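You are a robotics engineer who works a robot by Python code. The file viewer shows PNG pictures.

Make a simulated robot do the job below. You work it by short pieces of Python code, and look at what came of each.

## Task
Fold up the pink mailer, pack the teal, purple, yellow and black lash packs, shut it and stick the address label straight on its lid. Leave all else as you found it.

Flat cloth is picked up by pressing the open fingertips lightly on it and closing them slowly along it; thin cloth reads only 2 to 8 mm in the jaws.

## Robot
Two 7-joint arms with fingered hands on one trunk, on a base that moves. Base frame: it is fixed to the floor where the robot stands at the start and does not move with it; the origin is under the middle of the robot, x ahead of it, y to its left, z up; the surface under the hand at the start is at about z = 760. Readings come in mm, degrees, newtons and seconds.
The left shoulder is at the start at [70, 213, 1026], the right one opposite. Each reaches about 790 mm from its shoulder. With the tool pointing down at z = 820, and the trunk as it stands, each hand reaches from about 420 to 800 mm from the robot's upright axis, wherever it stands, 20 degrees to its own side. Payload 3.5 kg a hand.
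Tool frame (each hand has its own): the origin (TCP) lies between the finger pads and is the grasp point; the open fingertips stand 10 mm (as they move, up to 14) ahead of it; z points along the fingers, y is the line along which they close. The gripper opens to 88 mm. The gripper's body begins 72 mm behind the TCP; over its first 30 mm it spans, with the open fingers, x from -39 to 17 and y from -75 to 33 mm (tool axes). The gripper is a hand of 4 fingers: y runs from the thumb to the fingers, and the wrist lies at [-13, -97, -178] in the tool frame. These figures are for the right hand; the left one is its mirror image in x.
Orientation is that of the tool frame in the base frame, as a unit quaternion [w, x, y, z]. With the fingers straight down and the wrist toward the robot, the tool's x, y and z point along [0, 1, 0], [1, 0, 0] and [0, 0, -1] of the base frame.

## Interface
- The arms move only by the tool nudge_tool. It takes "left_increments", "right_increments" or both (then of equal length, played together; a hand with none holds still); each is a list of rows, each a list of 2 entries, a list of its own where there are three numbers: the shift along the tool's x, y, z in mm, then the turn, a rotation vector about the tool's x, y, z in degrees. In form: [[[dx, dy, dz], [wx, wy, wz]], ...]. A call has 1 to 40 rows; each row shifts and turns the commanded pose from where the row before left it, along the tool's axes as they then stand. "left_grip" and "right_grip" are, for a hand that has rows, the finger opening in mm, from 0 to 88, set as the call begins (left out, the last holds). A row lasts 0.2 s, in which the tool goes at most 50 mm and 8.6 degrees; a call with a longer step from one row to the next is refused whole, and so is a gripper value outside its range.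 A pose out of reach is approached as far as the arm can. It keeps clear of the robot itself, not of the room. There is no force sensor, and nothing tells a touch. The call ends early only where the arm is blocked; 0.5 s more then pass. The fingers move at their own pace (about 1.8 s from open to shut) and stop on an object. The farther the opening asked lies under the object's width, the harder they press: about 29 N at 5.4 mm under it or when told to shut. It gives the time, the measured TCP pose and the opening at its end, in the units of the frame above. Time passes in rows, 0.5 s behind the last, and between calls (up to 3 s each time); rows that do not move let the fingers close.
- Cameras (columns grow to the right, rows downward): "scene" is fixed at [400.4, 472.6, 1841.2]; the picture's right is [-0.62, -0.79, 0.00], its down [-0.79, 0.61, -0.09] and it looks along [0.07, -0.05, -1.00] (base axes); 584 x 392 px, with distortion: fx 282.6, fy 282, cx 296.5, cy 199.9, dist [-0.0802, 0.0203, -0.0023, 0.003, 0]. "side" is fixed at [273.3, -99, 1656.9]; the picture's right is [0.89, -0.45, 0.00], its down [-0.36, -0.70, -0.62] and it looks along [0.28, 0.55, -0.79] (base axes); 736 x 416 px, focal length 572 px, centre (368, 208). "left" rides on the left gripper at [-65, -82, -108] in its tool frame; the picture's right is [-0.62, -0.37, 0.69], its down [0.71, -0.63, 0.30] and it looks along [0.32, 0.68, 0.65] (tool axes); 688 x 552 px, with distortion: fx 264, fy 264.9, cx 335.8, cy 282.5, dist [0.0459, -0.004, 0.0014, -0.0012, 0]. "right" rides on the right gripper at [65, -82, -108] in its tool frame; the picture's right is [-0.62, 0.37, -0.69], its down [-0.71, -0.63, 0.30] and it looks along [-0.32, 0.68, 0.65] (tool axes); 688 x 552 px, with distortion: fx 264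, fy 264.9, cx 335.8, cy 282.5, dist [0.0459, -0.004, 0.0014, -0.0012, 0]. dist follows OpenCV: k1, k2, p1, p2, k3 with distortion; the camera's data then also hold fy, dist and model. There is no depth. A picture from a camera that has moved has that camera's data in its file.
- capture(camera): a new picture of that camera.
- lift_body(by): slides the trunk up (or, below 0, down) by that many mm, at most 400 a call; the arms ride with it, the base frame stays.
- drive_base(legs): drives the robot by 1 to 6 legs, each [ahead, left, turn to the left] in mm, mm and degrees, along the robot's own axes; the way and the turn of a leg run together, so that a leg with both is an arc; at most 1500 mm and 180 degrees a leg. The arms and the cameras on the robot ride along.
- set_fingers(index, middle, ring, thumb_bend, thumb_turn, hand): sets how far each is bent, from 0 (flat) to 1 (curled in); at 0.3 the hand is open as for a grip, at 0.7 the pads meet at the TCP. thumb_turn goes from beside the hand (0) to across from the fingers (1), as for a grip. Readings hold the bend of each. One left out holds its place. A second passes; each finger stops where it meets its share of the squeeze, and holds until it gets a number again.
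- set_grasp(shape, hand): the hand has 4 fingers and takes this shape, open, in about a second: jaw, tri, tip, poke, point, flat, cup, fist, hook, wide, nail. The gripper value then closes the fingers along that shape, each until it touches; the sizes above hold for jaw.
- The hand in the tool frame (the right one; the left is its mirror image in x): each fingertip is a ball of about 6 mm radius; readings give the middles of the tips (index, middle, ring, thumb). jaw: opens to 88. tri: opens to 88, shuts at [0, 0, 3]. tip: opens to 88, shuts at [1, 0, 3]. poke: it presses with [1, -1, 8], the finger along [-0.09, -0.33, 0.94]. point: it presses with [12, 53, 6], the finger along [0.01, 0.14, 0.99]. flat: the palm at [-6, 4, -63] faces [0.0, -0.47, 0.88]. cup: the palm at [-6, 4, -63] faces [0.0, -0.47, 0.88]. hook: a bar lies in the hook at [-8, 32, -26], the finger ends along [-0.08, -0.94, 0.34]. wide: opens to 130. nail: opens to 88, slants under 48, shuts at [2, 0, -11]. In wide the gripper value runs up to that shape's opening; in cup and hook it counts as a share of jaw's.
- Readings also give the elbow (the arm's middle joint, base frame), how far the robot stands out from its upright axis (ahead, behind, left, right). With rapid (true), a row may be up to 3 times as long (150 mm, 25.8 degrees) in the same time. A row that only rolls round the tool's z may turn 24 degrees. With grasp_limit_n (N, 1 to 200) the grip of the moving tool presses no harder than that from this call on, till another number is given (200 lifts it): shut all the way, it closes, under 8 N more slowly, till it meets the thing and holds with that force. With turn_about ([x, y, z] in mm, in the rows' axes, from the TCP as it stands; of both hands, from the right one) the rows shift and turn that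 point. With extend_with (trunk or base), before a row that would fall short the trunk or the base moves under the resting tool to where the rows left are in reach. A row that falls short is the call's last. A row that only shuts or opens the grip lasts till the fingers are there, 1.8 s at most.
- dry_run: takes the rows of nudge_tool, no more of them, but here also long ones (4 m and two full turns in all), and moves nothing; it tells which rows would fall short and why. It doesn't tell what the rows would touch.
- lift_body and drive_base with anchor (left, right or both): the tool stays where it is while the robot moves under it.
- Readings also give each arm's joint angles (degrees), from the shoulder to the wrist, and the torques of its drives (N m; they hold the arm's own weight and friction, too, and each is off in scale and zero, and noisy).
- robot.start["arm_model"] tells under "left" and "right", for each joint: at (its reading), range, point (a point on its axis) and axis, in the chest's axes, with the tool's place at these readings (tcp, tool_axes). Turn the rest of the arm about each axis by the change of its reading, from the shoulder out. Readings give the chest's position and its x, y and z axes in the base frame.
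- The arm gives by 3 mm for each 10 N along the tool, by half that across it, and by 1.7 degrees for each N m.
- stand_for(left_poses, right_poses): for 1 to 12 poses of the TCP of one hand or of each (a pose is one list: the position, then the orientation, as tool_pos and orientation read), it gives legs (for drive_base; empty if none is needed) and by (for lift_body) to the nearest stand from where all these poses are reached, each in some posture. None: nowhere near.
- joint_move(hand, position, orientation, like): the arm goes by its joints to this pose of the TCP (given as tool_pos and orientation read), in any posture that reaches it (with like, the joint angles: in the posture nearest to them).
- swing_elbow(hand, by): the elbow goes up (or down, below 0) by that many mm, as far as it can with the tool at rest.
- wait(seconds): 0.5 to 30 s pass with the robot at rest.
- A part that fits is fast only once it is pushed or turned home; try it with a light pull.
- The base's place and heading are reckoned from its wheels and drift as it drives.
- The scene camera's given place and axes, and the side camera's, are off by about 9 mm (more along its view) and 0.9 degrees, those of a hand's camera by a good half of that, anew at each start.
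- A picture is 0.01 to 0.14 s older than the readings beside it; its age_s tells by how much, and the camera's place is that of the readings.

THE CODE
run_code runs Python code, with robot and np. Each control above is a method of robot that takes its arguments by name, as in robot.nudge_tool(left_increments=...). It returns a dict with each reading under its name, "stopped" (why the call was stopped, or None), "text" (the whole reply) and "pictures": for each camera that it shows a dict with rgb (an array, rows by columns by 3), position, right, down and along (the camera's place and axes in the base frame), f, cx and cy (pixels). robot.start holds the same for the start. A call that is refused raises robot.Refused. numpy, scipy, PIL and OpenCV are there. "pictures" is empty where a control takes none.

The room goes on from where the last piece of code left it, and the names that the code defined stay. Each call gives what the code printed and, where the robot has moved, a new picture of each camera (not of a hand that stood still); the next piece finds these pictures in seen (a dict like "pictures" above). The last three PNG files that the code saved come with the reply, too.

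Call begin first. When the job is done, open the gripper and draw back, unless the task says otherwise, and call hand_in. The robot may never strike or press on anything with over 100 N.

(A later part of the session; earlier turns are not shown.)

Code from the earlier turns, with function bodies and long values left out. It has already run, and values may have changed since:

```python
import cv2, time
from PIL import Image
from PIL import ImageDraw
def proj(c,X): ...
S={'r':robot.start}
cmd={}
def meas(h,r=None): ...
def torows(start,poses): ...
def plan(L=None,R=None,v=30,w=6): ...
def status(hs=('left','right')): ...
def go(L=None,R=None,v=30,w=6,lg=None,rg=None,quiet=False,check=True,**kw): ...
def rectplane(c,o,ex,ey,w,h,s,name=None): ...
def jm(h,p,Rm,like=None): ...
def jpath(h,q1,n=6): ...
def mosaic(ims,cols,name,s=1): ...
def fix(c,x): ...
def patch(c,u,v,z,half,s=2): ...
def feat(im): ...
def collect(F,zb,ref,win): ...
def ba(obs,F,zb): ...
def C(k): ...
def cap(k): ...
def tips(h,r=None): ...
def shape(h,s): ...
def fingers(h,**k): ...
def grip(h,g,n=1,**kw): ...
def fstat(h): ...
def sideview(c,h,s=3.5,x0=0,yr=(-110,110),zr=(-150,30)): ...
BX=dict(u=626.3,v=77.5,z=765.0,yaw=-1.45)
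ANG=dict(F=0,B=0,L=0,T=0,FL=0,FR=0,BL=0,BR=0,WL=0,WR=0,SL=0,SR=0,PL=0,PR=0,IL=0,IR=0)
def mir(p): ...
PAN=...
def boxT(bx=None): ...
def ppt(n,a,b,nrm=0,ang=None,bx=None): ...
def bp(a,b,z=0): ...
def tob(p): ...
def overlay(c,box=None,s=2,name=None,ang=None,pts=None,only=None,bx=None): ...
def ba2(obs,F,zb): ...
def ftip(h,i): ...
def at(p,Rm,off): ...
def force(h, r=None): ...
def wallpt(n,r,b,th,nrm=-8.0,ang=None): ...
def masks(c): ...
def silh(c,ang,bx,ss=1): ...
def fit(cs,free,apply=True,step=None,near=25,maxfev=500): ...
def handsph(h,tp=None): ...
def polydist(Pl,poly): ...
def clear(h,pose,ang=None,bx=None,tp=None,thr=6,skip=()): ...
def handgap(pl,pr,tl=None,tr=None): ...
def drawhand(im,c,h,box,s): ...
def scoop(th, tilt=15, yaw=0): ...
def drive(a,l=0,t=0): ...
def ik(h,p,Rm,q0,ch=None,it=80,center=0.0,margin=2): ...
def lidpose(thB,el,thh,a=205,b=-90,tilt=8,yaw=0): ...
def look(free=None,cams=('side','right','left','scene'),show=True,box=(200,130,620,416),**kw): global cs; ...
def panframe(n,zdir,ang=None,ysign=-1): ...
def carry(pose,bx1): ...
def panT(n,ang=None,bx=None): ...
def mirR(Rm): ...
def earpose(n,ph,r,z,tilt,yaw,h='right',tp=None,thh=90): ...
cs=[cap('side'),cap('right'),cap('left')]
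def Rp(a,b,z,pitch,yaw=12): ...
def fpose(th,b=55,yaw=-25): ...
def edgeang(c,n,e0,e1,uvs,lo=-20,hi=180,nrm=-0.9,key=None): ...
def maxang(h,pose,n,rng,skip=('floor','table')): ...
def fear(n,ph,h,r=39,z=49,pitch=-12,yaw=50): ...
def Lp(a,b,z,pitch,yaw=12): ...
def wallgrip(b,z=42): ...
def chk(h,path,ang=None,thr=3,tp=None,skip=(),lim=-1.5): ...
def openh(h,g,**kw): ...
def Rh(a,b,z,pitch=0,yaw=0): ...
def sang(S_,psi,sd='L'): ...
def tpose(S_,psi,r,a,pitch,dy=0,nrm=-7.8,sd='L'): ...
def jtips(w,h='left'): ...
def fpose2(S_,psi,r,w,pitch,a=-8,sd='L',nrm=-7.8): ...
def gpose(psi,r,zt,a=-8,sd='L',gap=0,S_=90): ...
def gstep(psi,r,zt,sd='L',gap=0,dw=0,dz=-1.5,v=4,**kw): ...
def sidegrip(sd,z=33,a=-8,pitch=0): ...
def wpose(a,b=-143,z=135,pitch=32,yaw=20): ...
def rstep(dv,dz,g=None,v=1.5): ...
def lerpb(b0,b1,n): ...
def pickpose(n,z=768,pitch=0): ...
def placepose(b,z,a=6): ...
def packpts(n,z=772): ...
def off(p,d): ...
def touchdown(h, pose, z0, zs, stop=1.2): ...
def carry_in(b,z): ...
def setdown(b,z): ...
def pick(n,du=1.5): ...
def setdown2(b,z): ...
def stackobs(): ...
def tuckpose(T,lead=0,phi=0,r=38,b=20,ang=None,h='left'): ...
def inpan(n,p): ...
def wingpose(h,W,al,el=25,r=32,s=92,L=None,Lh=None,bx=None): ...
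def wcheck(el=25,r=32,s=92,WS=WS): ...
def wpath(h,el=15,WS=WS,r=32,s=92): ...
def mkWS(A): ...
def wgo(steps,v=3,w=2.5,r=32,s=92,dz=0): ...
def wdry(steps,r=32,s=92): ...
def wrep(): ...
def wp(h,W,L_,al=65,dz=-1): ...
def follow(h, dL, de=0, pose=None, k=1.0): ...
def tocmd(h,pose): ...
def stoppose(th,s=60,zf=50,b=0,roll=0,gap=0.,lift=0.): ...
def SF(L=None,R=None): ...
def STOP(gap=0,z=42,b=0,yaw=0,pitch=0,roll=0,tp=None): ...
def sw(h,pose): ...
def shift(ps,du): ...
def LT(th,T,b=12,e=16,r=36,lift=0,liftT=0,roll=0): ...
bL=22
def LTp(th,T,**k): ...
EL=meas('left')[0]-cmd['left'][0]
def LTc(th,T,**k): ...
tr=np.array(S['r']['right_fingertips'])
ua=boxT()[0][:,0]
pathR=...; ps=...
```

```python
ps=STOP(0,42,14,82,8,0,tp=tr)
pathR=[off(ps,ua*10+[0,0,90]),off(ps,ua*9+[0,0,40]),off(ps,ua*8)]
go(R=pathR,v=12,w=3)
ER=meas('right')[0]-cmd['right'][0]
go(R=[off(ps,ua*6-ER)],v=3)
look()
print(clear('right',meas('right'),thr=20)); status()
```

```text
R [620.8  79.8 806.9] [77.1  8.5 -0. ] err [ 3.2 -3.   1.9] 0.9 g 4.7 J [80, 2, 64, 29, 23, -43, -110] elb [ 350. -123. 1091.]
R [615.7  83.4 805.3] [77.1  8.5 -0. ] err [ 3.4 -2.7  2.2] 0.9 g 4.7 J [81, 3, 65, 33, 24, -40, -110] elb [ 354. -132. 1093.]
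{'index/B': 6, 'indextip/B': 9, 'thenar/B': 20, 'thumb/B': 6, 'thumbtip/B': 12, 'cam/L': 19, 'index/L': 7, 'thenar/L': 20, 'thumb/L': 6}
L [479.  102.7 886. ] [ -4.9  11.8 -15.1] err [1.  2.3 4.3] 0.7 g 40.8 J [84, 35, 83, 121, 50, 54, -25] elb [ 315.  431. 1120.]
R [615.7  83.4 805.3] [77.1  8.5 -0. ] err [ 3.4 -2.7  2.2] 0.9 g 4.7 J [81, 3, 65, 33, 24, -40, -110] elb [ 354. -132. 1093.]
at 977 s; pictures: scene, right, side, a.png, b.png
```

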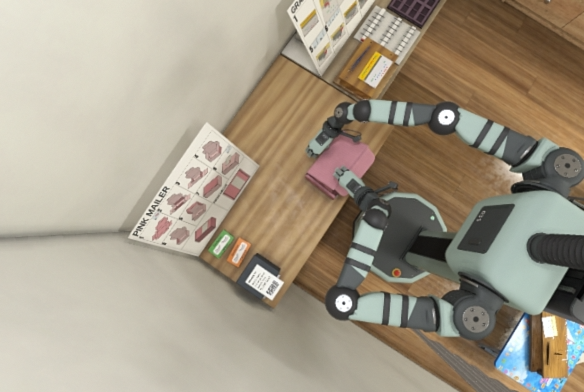

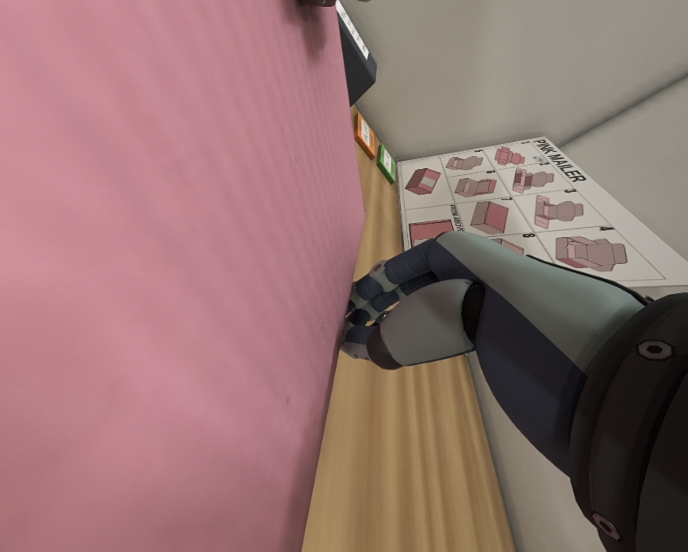

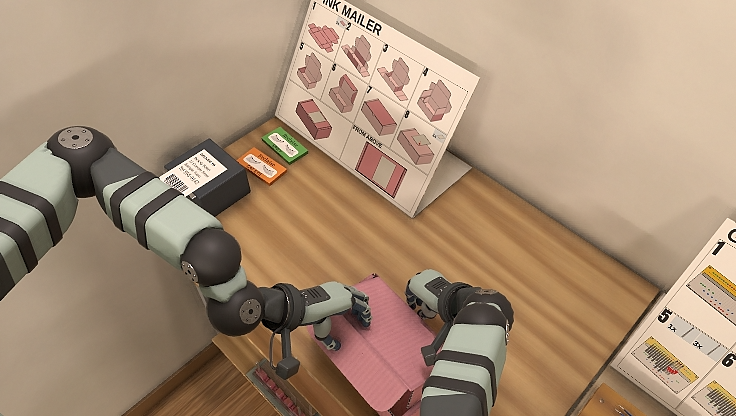

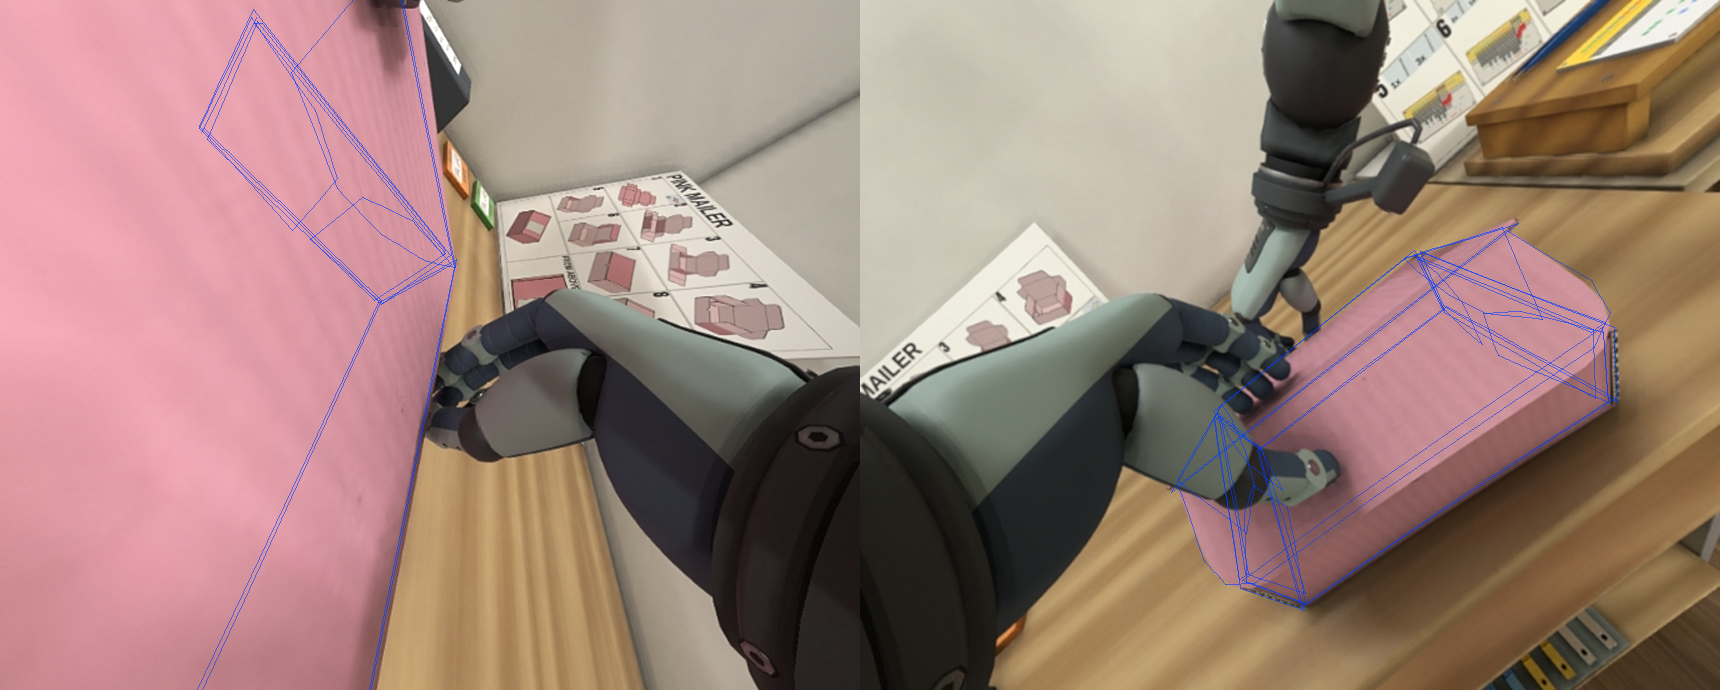

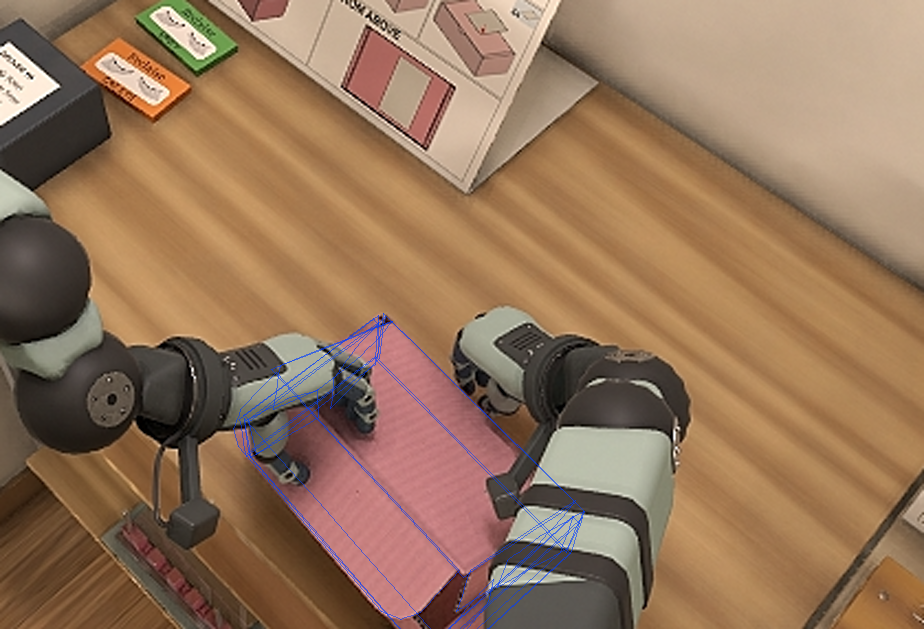

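```python
def shiftof(c0,c1,box):
    g=lambda c: cv2.GaussianBlur(cv2.cvtColor(c['rgb'],cv2.COLOR_RGB2GRAY).astype(np.float32),(0,0),1.0)[box[1]:box[3],box[0]:box[2]]
    M=np.eye(2,3,dtype=np.float32)
    try: _,M=cv2.findTransformECC(g(c0),g(c1),M,cv2.MOTION_TRANSLATION,(3,50,1e-4))
    except Exception as e: return None
    return M[:,2].round(2)
c0=cap('left')
for gp in (3,1,-1,-3):
    go(R=[off(ps,ua*gp-ER)],v=2,quiet=True); c1=cap('left')
    s=[shiftof(c0,c1,b) for b in ((585,258,620,335),(432,192,462,218),(305,462,370,495))]
    print(gp,meas('right')[0].round(1),s)
    if np.linalg.norm(s[0])>0.6 or np.linalg.norm(s[1])>0.6: break
look(['u','v','yaw','B','L'])
```

```text
3 [613.4  85.1 804.8] [array([-0.74,  0.08], dtype=float32), array([-0.61,  0.3 ], dtype=float32), array([-0.05,  0.06], dtype=float32)]
fit {'u': 524.4, 'v': 76.0, 'yaw': -4.6, 'B': 83.1, 'L': 69.0}
at 978 s; pictures: scene, right, side, a.png, b.png
```

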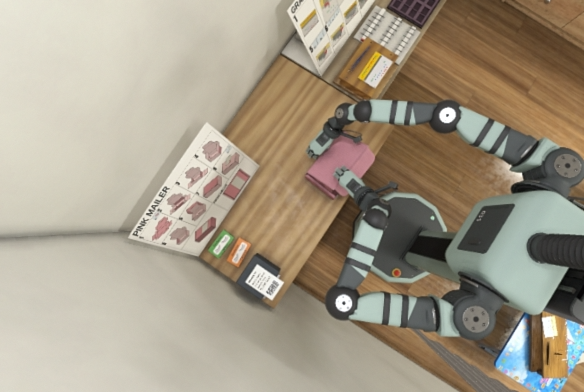

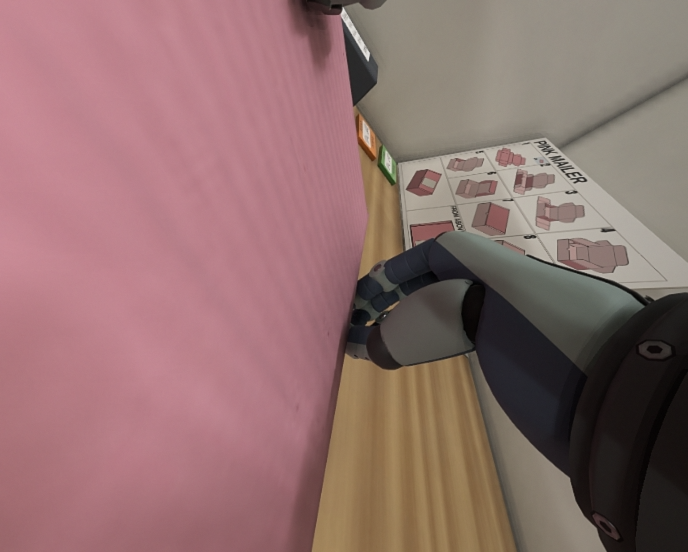

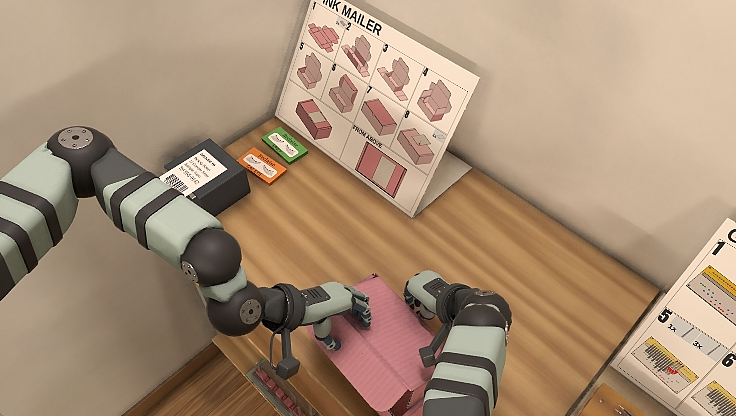

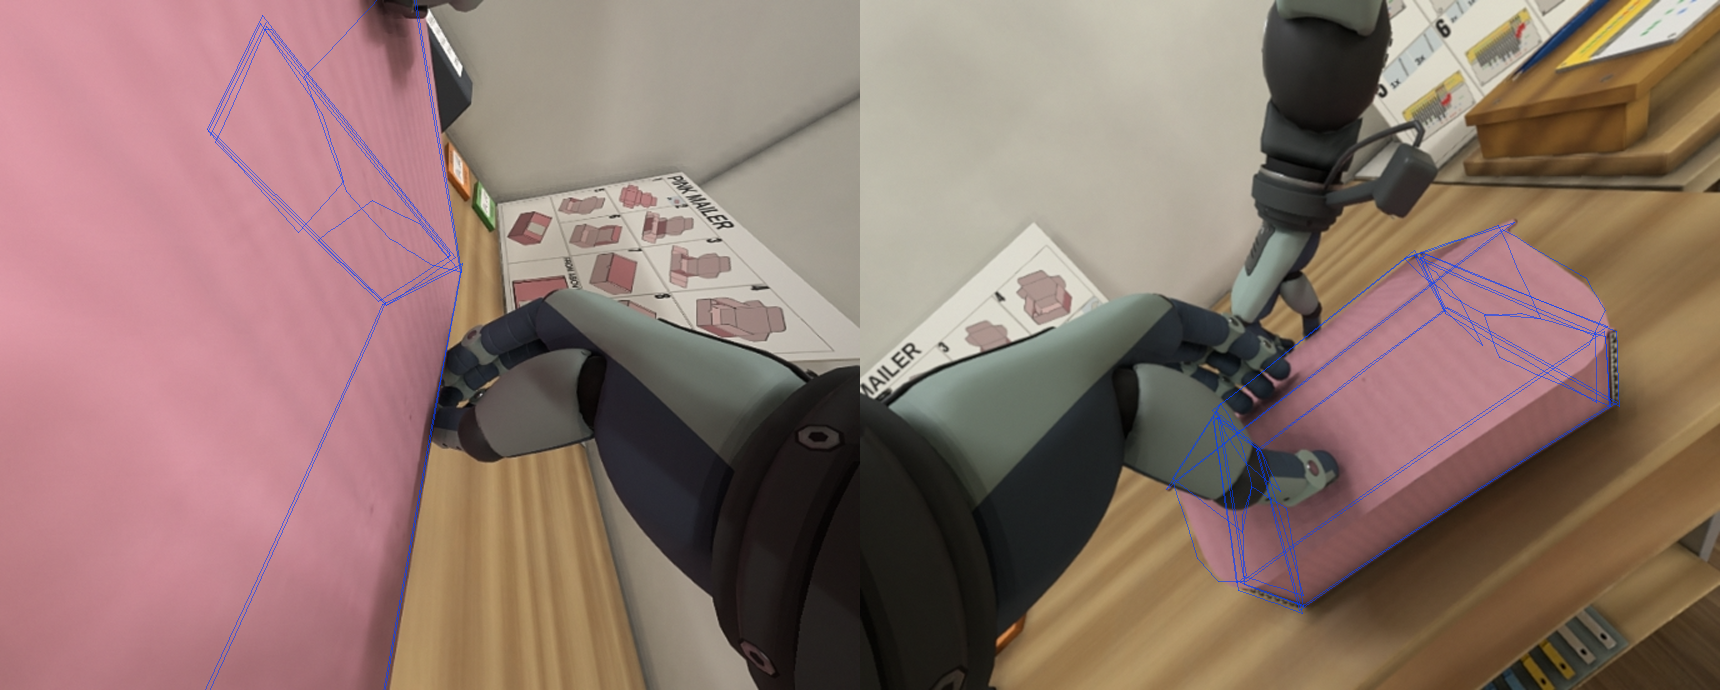

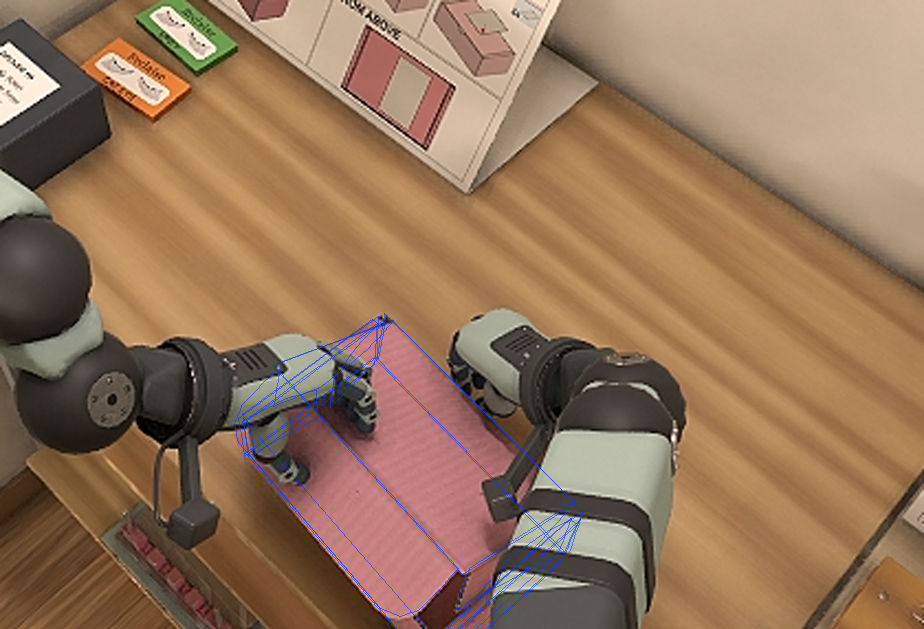

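```python
BX.update(u=525.0,v=75.7,yaw=-4.4); ANG.update(B=84.0,L=68)
go(R=[off(ps,ua*0-ER)],v=2,quiet=True)
go(L=[LTc(30,72),LTc(30,82)],v=3,w=2.2,lg=38)
ANG.update(T=80)
look(['u','v','yaw','L','T'])
print(clear('left',meas('left'),thr=8),[inpan('L',t) for t in tips('left')[:3]],inpan('T',tips('left')[3]),tob(tips('left')[3]).round(1)); status(); fstat('left')
c=cs[2]; overlay(c,(250,150,660,520),3,'c.png',only=['L','T','F'])
```

```text
L [482.  103.8 881.3] [ -4.3  25.9 -15.4] err [1.  3.5 5.3] 0.5 g 37.6 J [90, 34, 53, 125, -14, 68, -66] elb [ 319.  431. 1130.]
fit {'u': 525.1, 'v': 75.9, 'yaw': -4.9, 'L': 70.8, 'T': 68.1}
{'middletip/L': 8, 'ringtip/L': 8, 'thumbtip/T': 0} [array([243.5,  18.4, -18.2]), array([241.7,  32.9, -15.5]), array([241.3,  46.6, -15.3])] [285.6  23.4  -7.8] [-67.3  23.4 105. ]
L [482.  103.8 881.3] [ -4.3  25.9 -15.4] err [1.  3.5 5.3] 0.5 g 37.6 J [90, 34, 53, 125, -14, 68, -66] elb [ 319.  431. 1130.]
R [610.   83.9 804.9] [77.1  8.5  0.1] err [ 3.7 -2.5  1.8] 0.9 g 5.3 J [82, 6, 67, 39, 24, -37, -110] elb [ 352. -147. 1096.]
left jaw 37.6 [0.53, 0.53, 0.53, 0.53, 1.0] [[-5.2, 25.0, 3.5], [9.6, 24.2, 2.7], [22.9, 24.4, -0.5], [0.2, -25.6, 2.4]]
at 981 s; pictures: scene, right, left, side, a.png, b.png, c.png
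```

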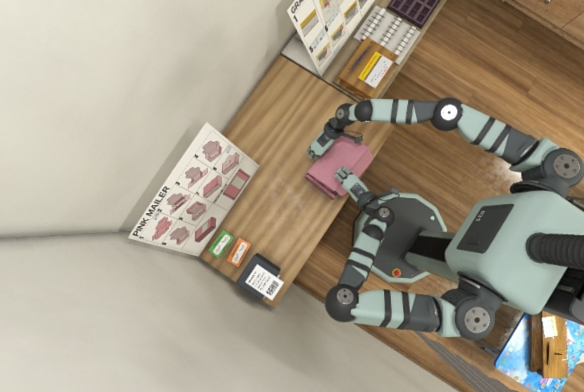

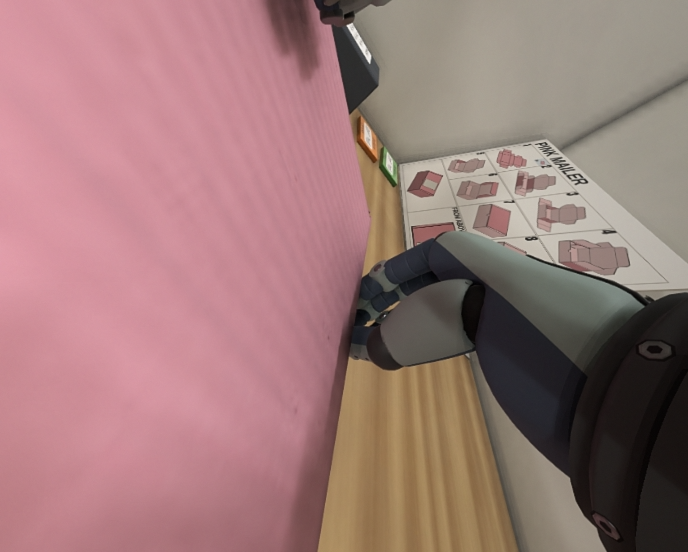

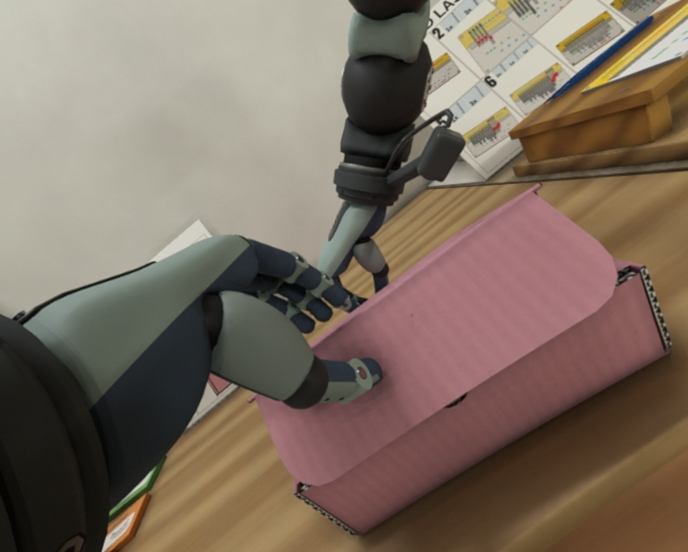

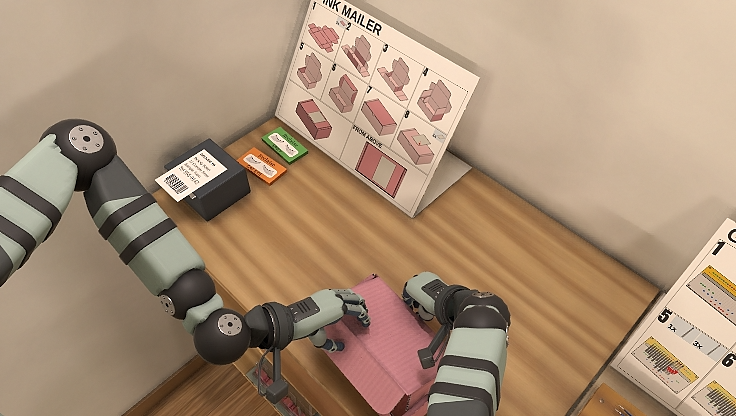

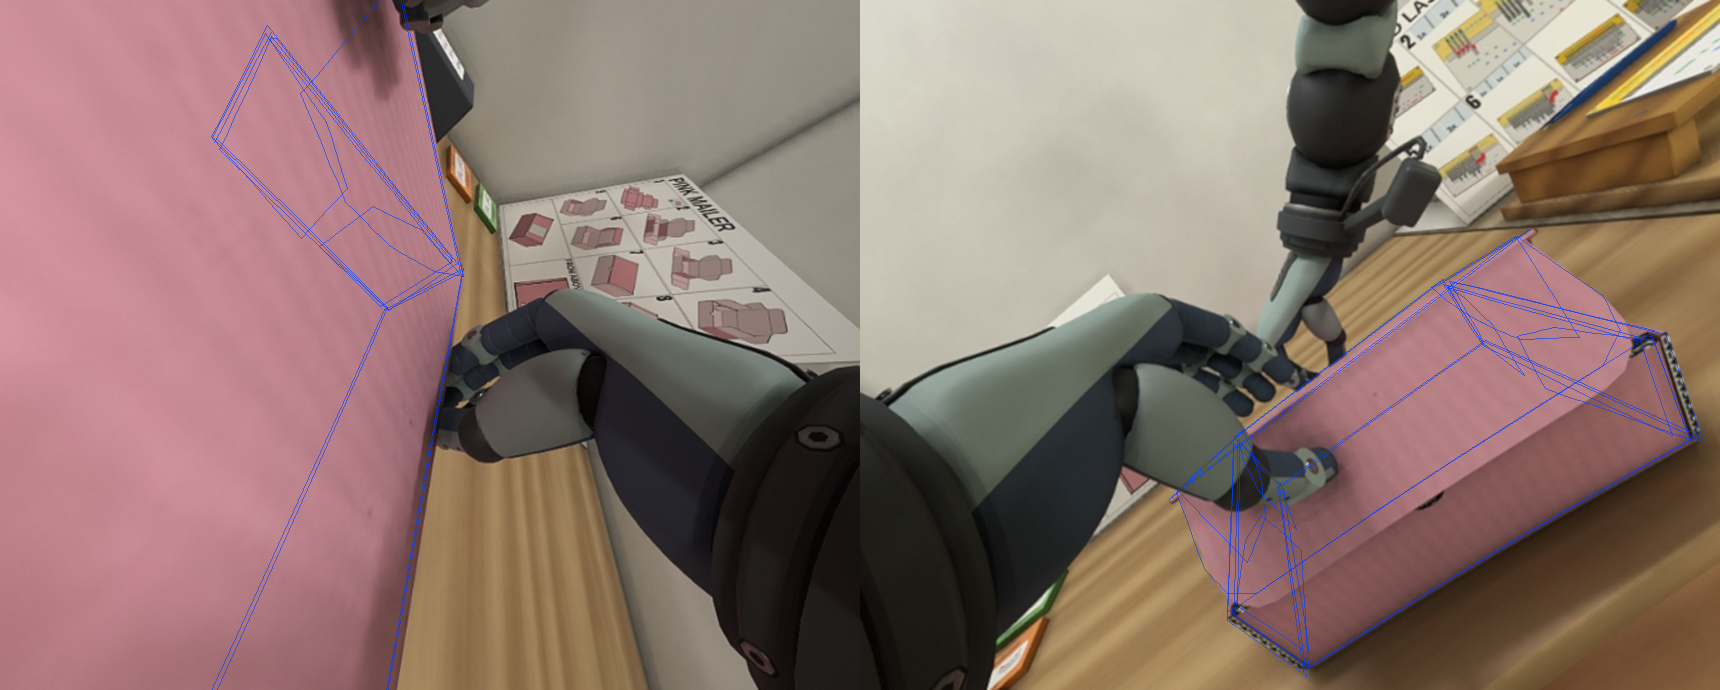

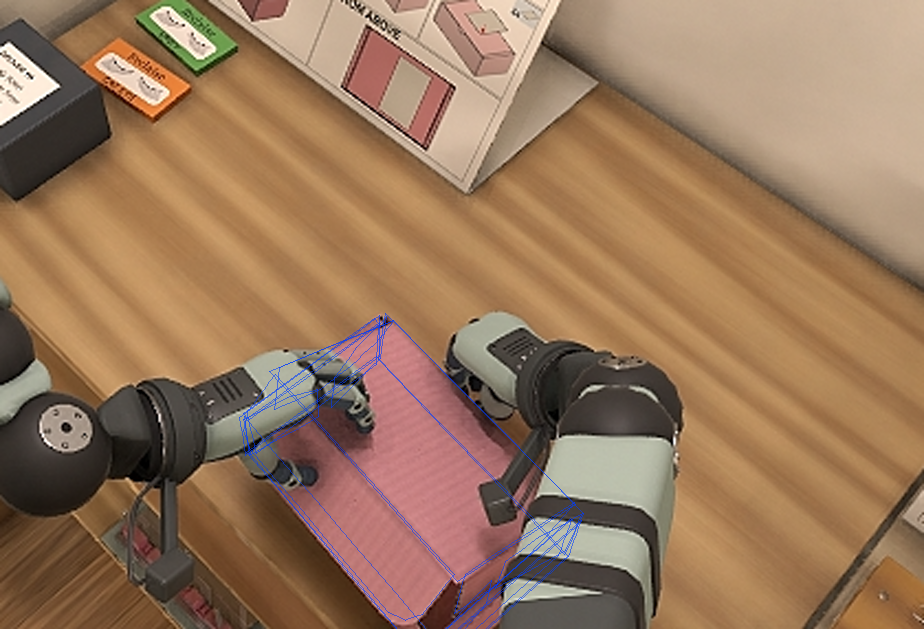

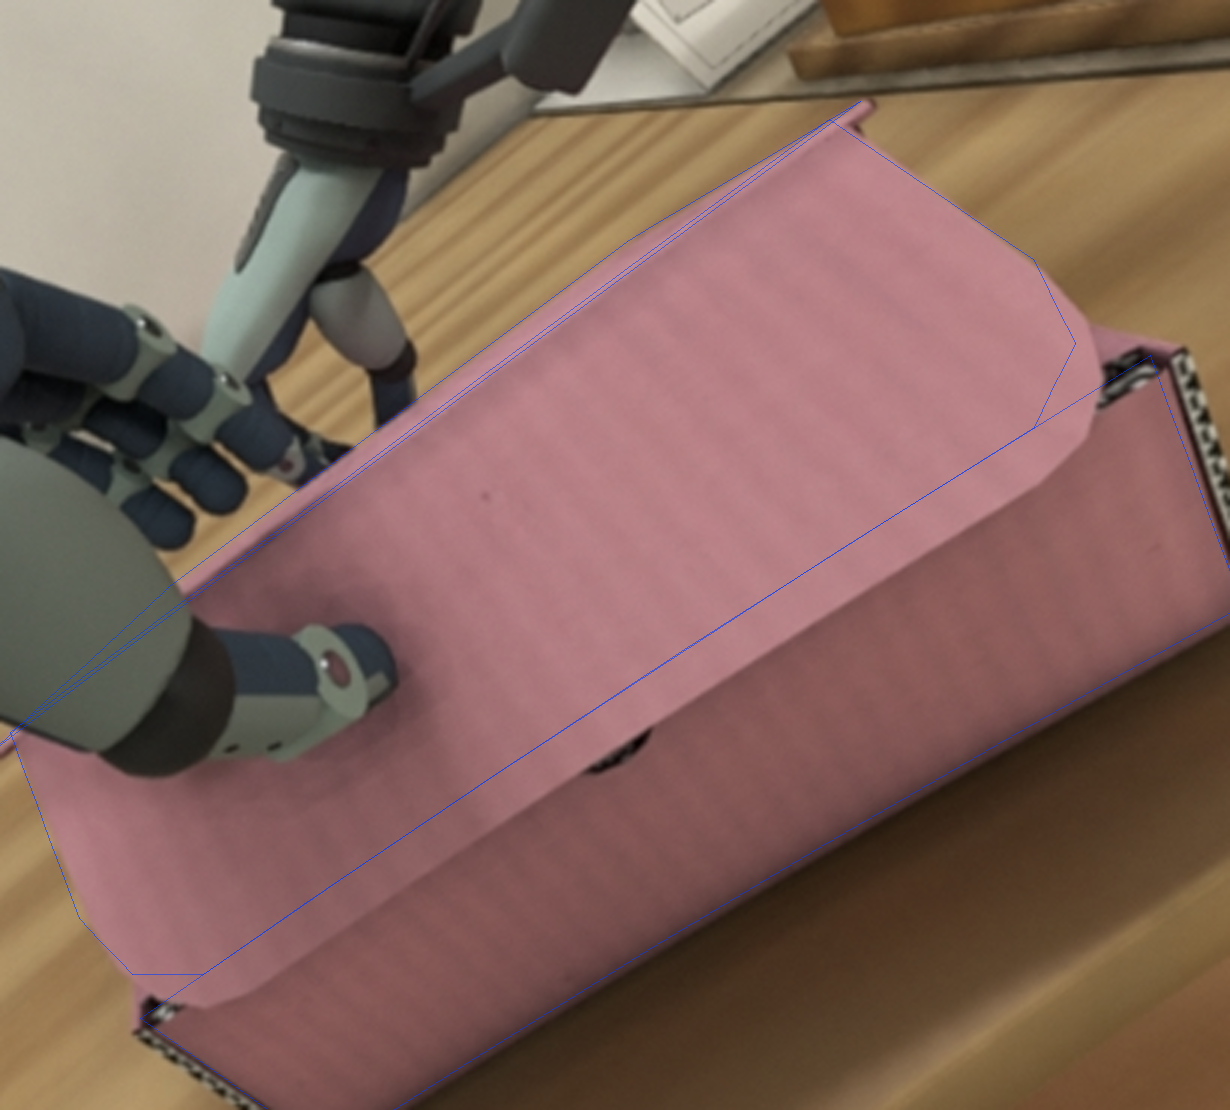

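```python
from scipy.optimize import least_squares
def edgefit(obs,free,apply=False):
    # obs: (cam, panel, e0, e1 or None, nrm, uv)
    def un(x):
        bx=dict(BX); an={}
        for k,val in zip(free,x): (bx if k in('u','v','z','yaw') else an)[k]=val
        return an,bx
    def res(x):
        an,bx=un(x); o=[]
        for c,n,e0,e1,nr,uv in obs:
            if e1 is None: o+=list(proj(c,ppt(n,*e0,nr,an,bx))-uv)
            else:
                E=proj(c,np.linspace(ppt(n,*e0,nr,an,bx),ppt(n,*e1,nr,an,bx),60)); i=np.nanargmin(np.linalg.norm(E[:-1]-uv,axis=1)); t=E[i+1]-E[i]; t/=np.linalg.norm(t); o.append(t[0]*(uv[1]-E[i][1])-t[1]*(uv[0]-E[i][0]))
        return np.array(o)
    x0=[BX[k] if k in BX else ANG[k] for k in free]; s=least_squares(res,x0,diff_step=1e-4)
    an,bx=un(s.x); print({k:round(float(v),1) for k,v in zip(free,s.x)},res(s.x).round(1))
    print('theta',round(180-an.get('B',ANG['B'])-an.get('L',ANG['L']),1),'tip',tob(ppt('T',312,0,-1.9,an,bx)).round(1) if 'u' not in free else ((ppt('T',312,0,-1.9,an,bx)-boxT(bx)[1])@boxT(bx)[0]).round(1))
    if apply: BX.update(bx); ANG.update(an)
c=cs[2]; P=lambda x,y:np.array([250+(x+.5)/3-.5,150+(y+.5)/3-.5])
obs=[(c,'T',(312,-90),(312,90),-1.9,P(*p)) for p in ((1030,490),(650,730),(240,995))]
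obs+=[(c,'L',(258.7,-98.5),None,-1.5,P(875,103)),(c,'T',(261,93),None,-1.9,P(14,748)),(c,'T',(261,-93),None,-1.9,P(847,132))]
obs+=[(c,'F',(-128.7,-106),None,-1.9,P(1165,372)),(c,'F',(-128.7,106),None,-1.9,P(152,1030))]
edgefit(obs,['L','T']); edgefit(obs,['L','T','u','v','yaw'])
```

```text
{'L': 72.8, 'T': 62.0} [-4.6 -4.7 -2.1  1.1  3.   2.3  5.3  5.3  3.1 -0.  -4.4 -3.9 -0.3]
theta 23.2 tip [-87.   -0.   81.4]
{'L': 72.6, 'T': 62.4, 'u': 524.3, 'v': 76.3, 'yaw': -5.1} [-3.9 -4.5 -2.4  1.2  2.8  0.8  5.6  5.2  3.   1.6 -2.8 -4.7  1.1]
theta 23.4 tip [-86.7  -0.   82. ]
at 981 s; pictures: none, as the robot has not moved
```

```python
def zoom(c,box,s,name,pts=None):
    im=Image.fromarray(cv2.resize(c['rgb'][box[1]:box[3],box[0]:box[2]],None,fx=s,fy=s,interpolation=cv2.INTER_CUBIC)); d=ImageDraw.Draw(im,'RGBA')
    for x in range((box[0]+9)//10*10,box[2],10):
        X=(x-box[0]+.5)*s; d.line([X,0,X,6 if x%50 else 14],fill=(0,0,0,255)); 
        if x%50==0 or s>=6: d.text((X+2,12),str(x),fill=(0,0,0,255))
    for y in range((box[1]+9)//10*10,box[3],10):
        Y=(y-box[1]+.5)*s; d.line([0,Y,6 if y%50 else 14,Y],fill=(0,0,0,255))
        if y%50==0 or s>=6: d.text((14,Y-5),str(y),fill=(0,0,0,255))
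    if pts is not None:
        for p in pts:
            x,y=(proj(c,np.array(p))-box[:2]+.5)*s
            if np.isfinite(x): d.ellipse([x-2,y-2,x+2,y+2],fill=(0,0,255,255))
    if name: im.save(name)
    return im
for ln in (312,314,316,318):
    obs=[(c,'T',(ln,-90),(ln,90),-1.9,P(*p)) for p in ((1030,490),(650,730),(240,995))]
    obs+=[(c,'L',(258.7,-99),None,-1.5,P(875,103)),(c,'T',(261,93),None,-1.9,P(14,748)),(c,'T',(261,-93),None,-1.9,P(847,132))]
    obs+=[(c,'T',(258,-93),(300,-93),-1.9,P(1035,262)),(c,'T',(258,93),(300,93),-1.9,P(75,912))]
    obs+=[(c,'F',(-128.7,-106),None,-1.9,P(1165,372)),(c,'F',(-128.7,106),None,-1.9,P(152,1030))]
    obs+=[(c,'F',(-65.7,-106),None,-1.9,np.array([666,353.])),(c,'F',(-65.7,106),None,-1.9,np.array([361,534.]))]
    print(ln); edgefit(obs,['L','T','u','v','yaw'])
zoom(cs[0],(300,300,450,416),8,'c.png')
```

```text
312
{'L': 72.9, 'T': 64.3, 'u': 525.4, 'v': 76.0, 'yaw': -5.0} [-4.4 -4.9 -2.6  1.7  2.9  2.4  5.3  4.9  3.9  1.  -0.7 -0.8 -4.1 -4.2
 -1.   2.2  1.  -2.1  2.8]
theta 23.1 tip [-85.6  -0.   79.6]
314
{'L': 72.4, 'T': 65.8, 'u': 525.6, 'v': 75.9, 'yaw': -5.1} [-2.1 -2.9 -0.9  0.   1.   1.4  3.1  3.2  2.   0.9 -0.5 -0.9 -4.1 -4.2
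 -1.6  2.1  1.  -2.2  2.2]
theta 23.6 tip [-84.6   0.   80. ]
316
{'L': 71.8, 'T': 67.9, 'u': 525.7, 'v': 75.8, 'yaw': -5.2} [ 0.2 -1.   0.7 -1.6 -0.9  0.4  1.1  1.5  0.2  0.3  0.2 -1.  -4.1 -4.2
 -2.1  2.   0.9 -2.2  1.6]
theta 24.2 tip [-83.1   0.   80.1]
318
{'L': 71.3, 'T': 70.6, 'u': 525.8, 'v': 75.7, 'yaw': -5.2} [ 2.1  0.7  2.1 -3.2 -2.8 -0.5 -0.8 -0.  -1.6 -0.9  1.4 -1.  -4.2 -4.1
 -2.5  2.   0.9 -2.2  1.2]
theta 24.7 tip [-81.2  -0.   79.7]
at 981 s; pictures: c.png
```

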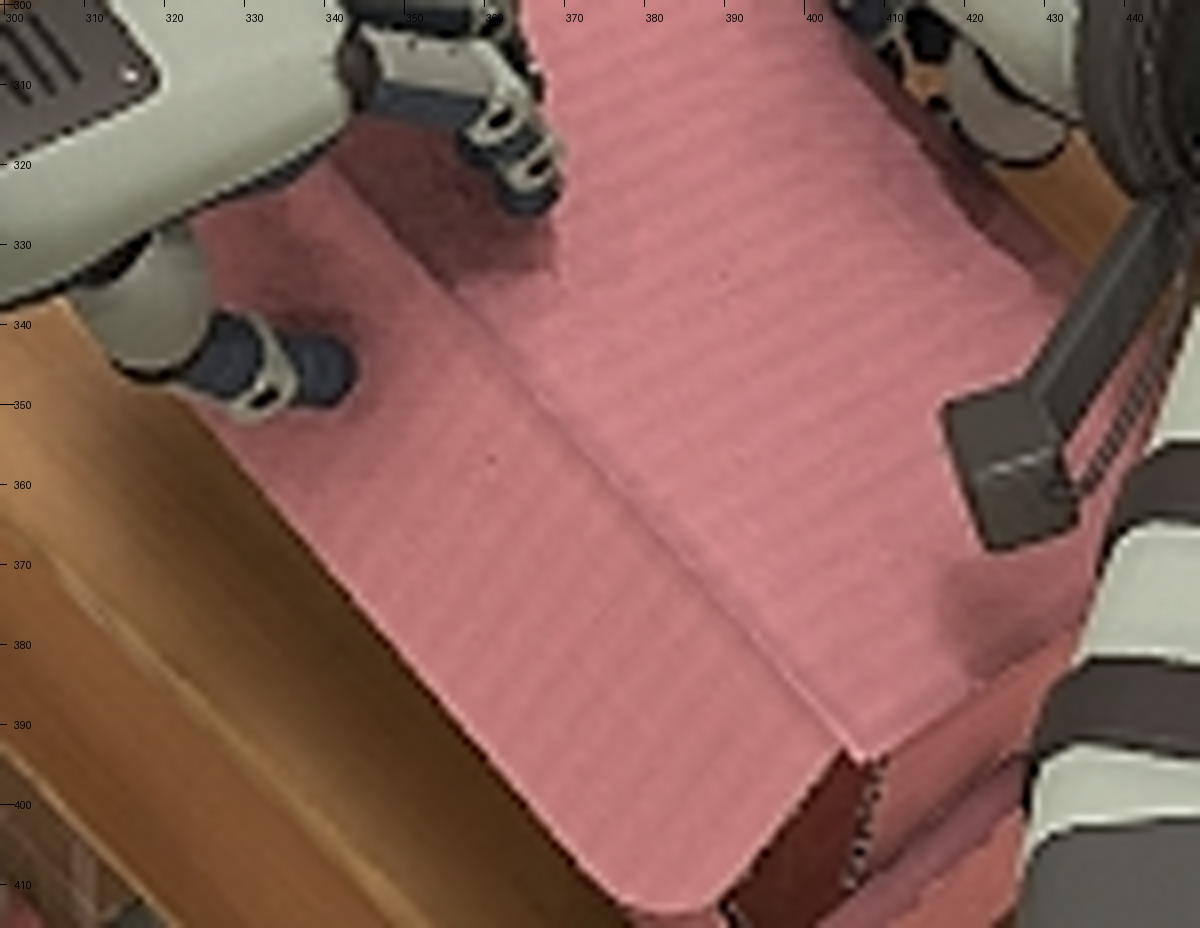

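```python
PAN['T']=(PAN['T'][0],PAN['T'][1],PAN['T'][2],[(258.7,-93),(297,-93),(310,-88),(316,-75),(316,75),(310,88),(297,93),(258.7,93)])
BX.update(u=525.5,v=75.8,yaw=-5.0); ANG.update(L=71.8,T=68)
tb=inpan('T',tips('left')[3]); print(tb)
def TH(th,T,pitchT,seat=None):
    seat=tb if seat is None else seat
    an={'L':180-ANG['B']-th,'T':T}; Rm=LTp(30,pitchT)[1]
    return at(ppt('T',seat[0],seat[1],seat[2],an),Rm,ftip('left',3)),an
for th,T,pT in ((26,79,88),(27.5,90,94),(28.5,99,100),(20,99,108)):
    p,an=TH(th,T,pT); print(th,T,p[0].round(1),clear('left',p,an,thr=12),tob(ppt('T',316,0,-1.9,an)).round(1))
EL=meas('left')[0]-cmd['left'][0]
go(L=[off(TH(26,79,88)[0],-EL),off(TH(27.5,90,94)[0],-EL)],v=1.5,w=1.5)
ANG.update(L=180-ANG['B']-27.5,T=90)
look(); status(); fstat('left')
print(tob(tips('left')[3]).round(1),inpan('T',tips('left')[3]))
zoom(cs[0],(300,300,450,416),8,'c.png',pts=[ppt('T',316,b,-1.9) for b in range(-75,76,25)]+[ppt('L',258.7,b,-1.9) for b in range(-97,76,25)]+[ppt('F',-128.7,b,-1) for b in range(-100,76,10)])
```

```text
[283.7  23.4  -9.4]
26 79 [484.6 103.3 883. ] {'middletip/L': 10, 'ringtip/L': 10, 'thumbtip/T': 2} [-77.5   0.   74.7]
27.5 90 [487.7 103.  884.2] {'middletip/L': 11, 'ringtip/L': 11, 'thumbtip/T': 2} [-68.   -0.   72.5]
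28.5 99 [490.1 102.8 885.1] {'thumbtip/T': 2} [-59.7  -0.   71.2]
20 99 [483.6 103.4 867.5] {'middletip/L': 11, 'ringtip/L': 11, 'thumbtip/T': 2} [-59.3   0.   51.5]
L [486.4 102.3 884.4] [ -5.5  34.  -15.3] err [-0.2  2.7  5.6] 1.0 g 37.2 J [99, 11, 19, 120, -71, 72, -85] elb [ 352.  332. 1171.]
L [486.4 102.3 884.4] [ -5.5  34.  -15.3] err [-0.2  2.7  5.6] 1.0 g 37.2 J [99, 11, 19, 120, -71, 72, -85] elb [ 352.  332. 1171.]
R [609.5  84.5 805.4] [76.9  8.5  0. ] err [ 3.2 -2.   2.3] 1.1 g 3.6 J [82, 6, 66, 38, 24, -37, -110] elb [ 352. -144. 1097.]
left jaw 37.2 [0.53, 0.53, 0.53, 0.54, 1.0] [[-5.2, 25.0, 3.5], [9.6, 24.2, 2.7], [22.9, 24.4, -0.5], [0.9, -26.6, 3.4]]
[-61.3  23.1 103.6] [285.3  23.1 -10.3]
at 983 s; pictures: scene, left, side, a.png, b.png, c.png
```

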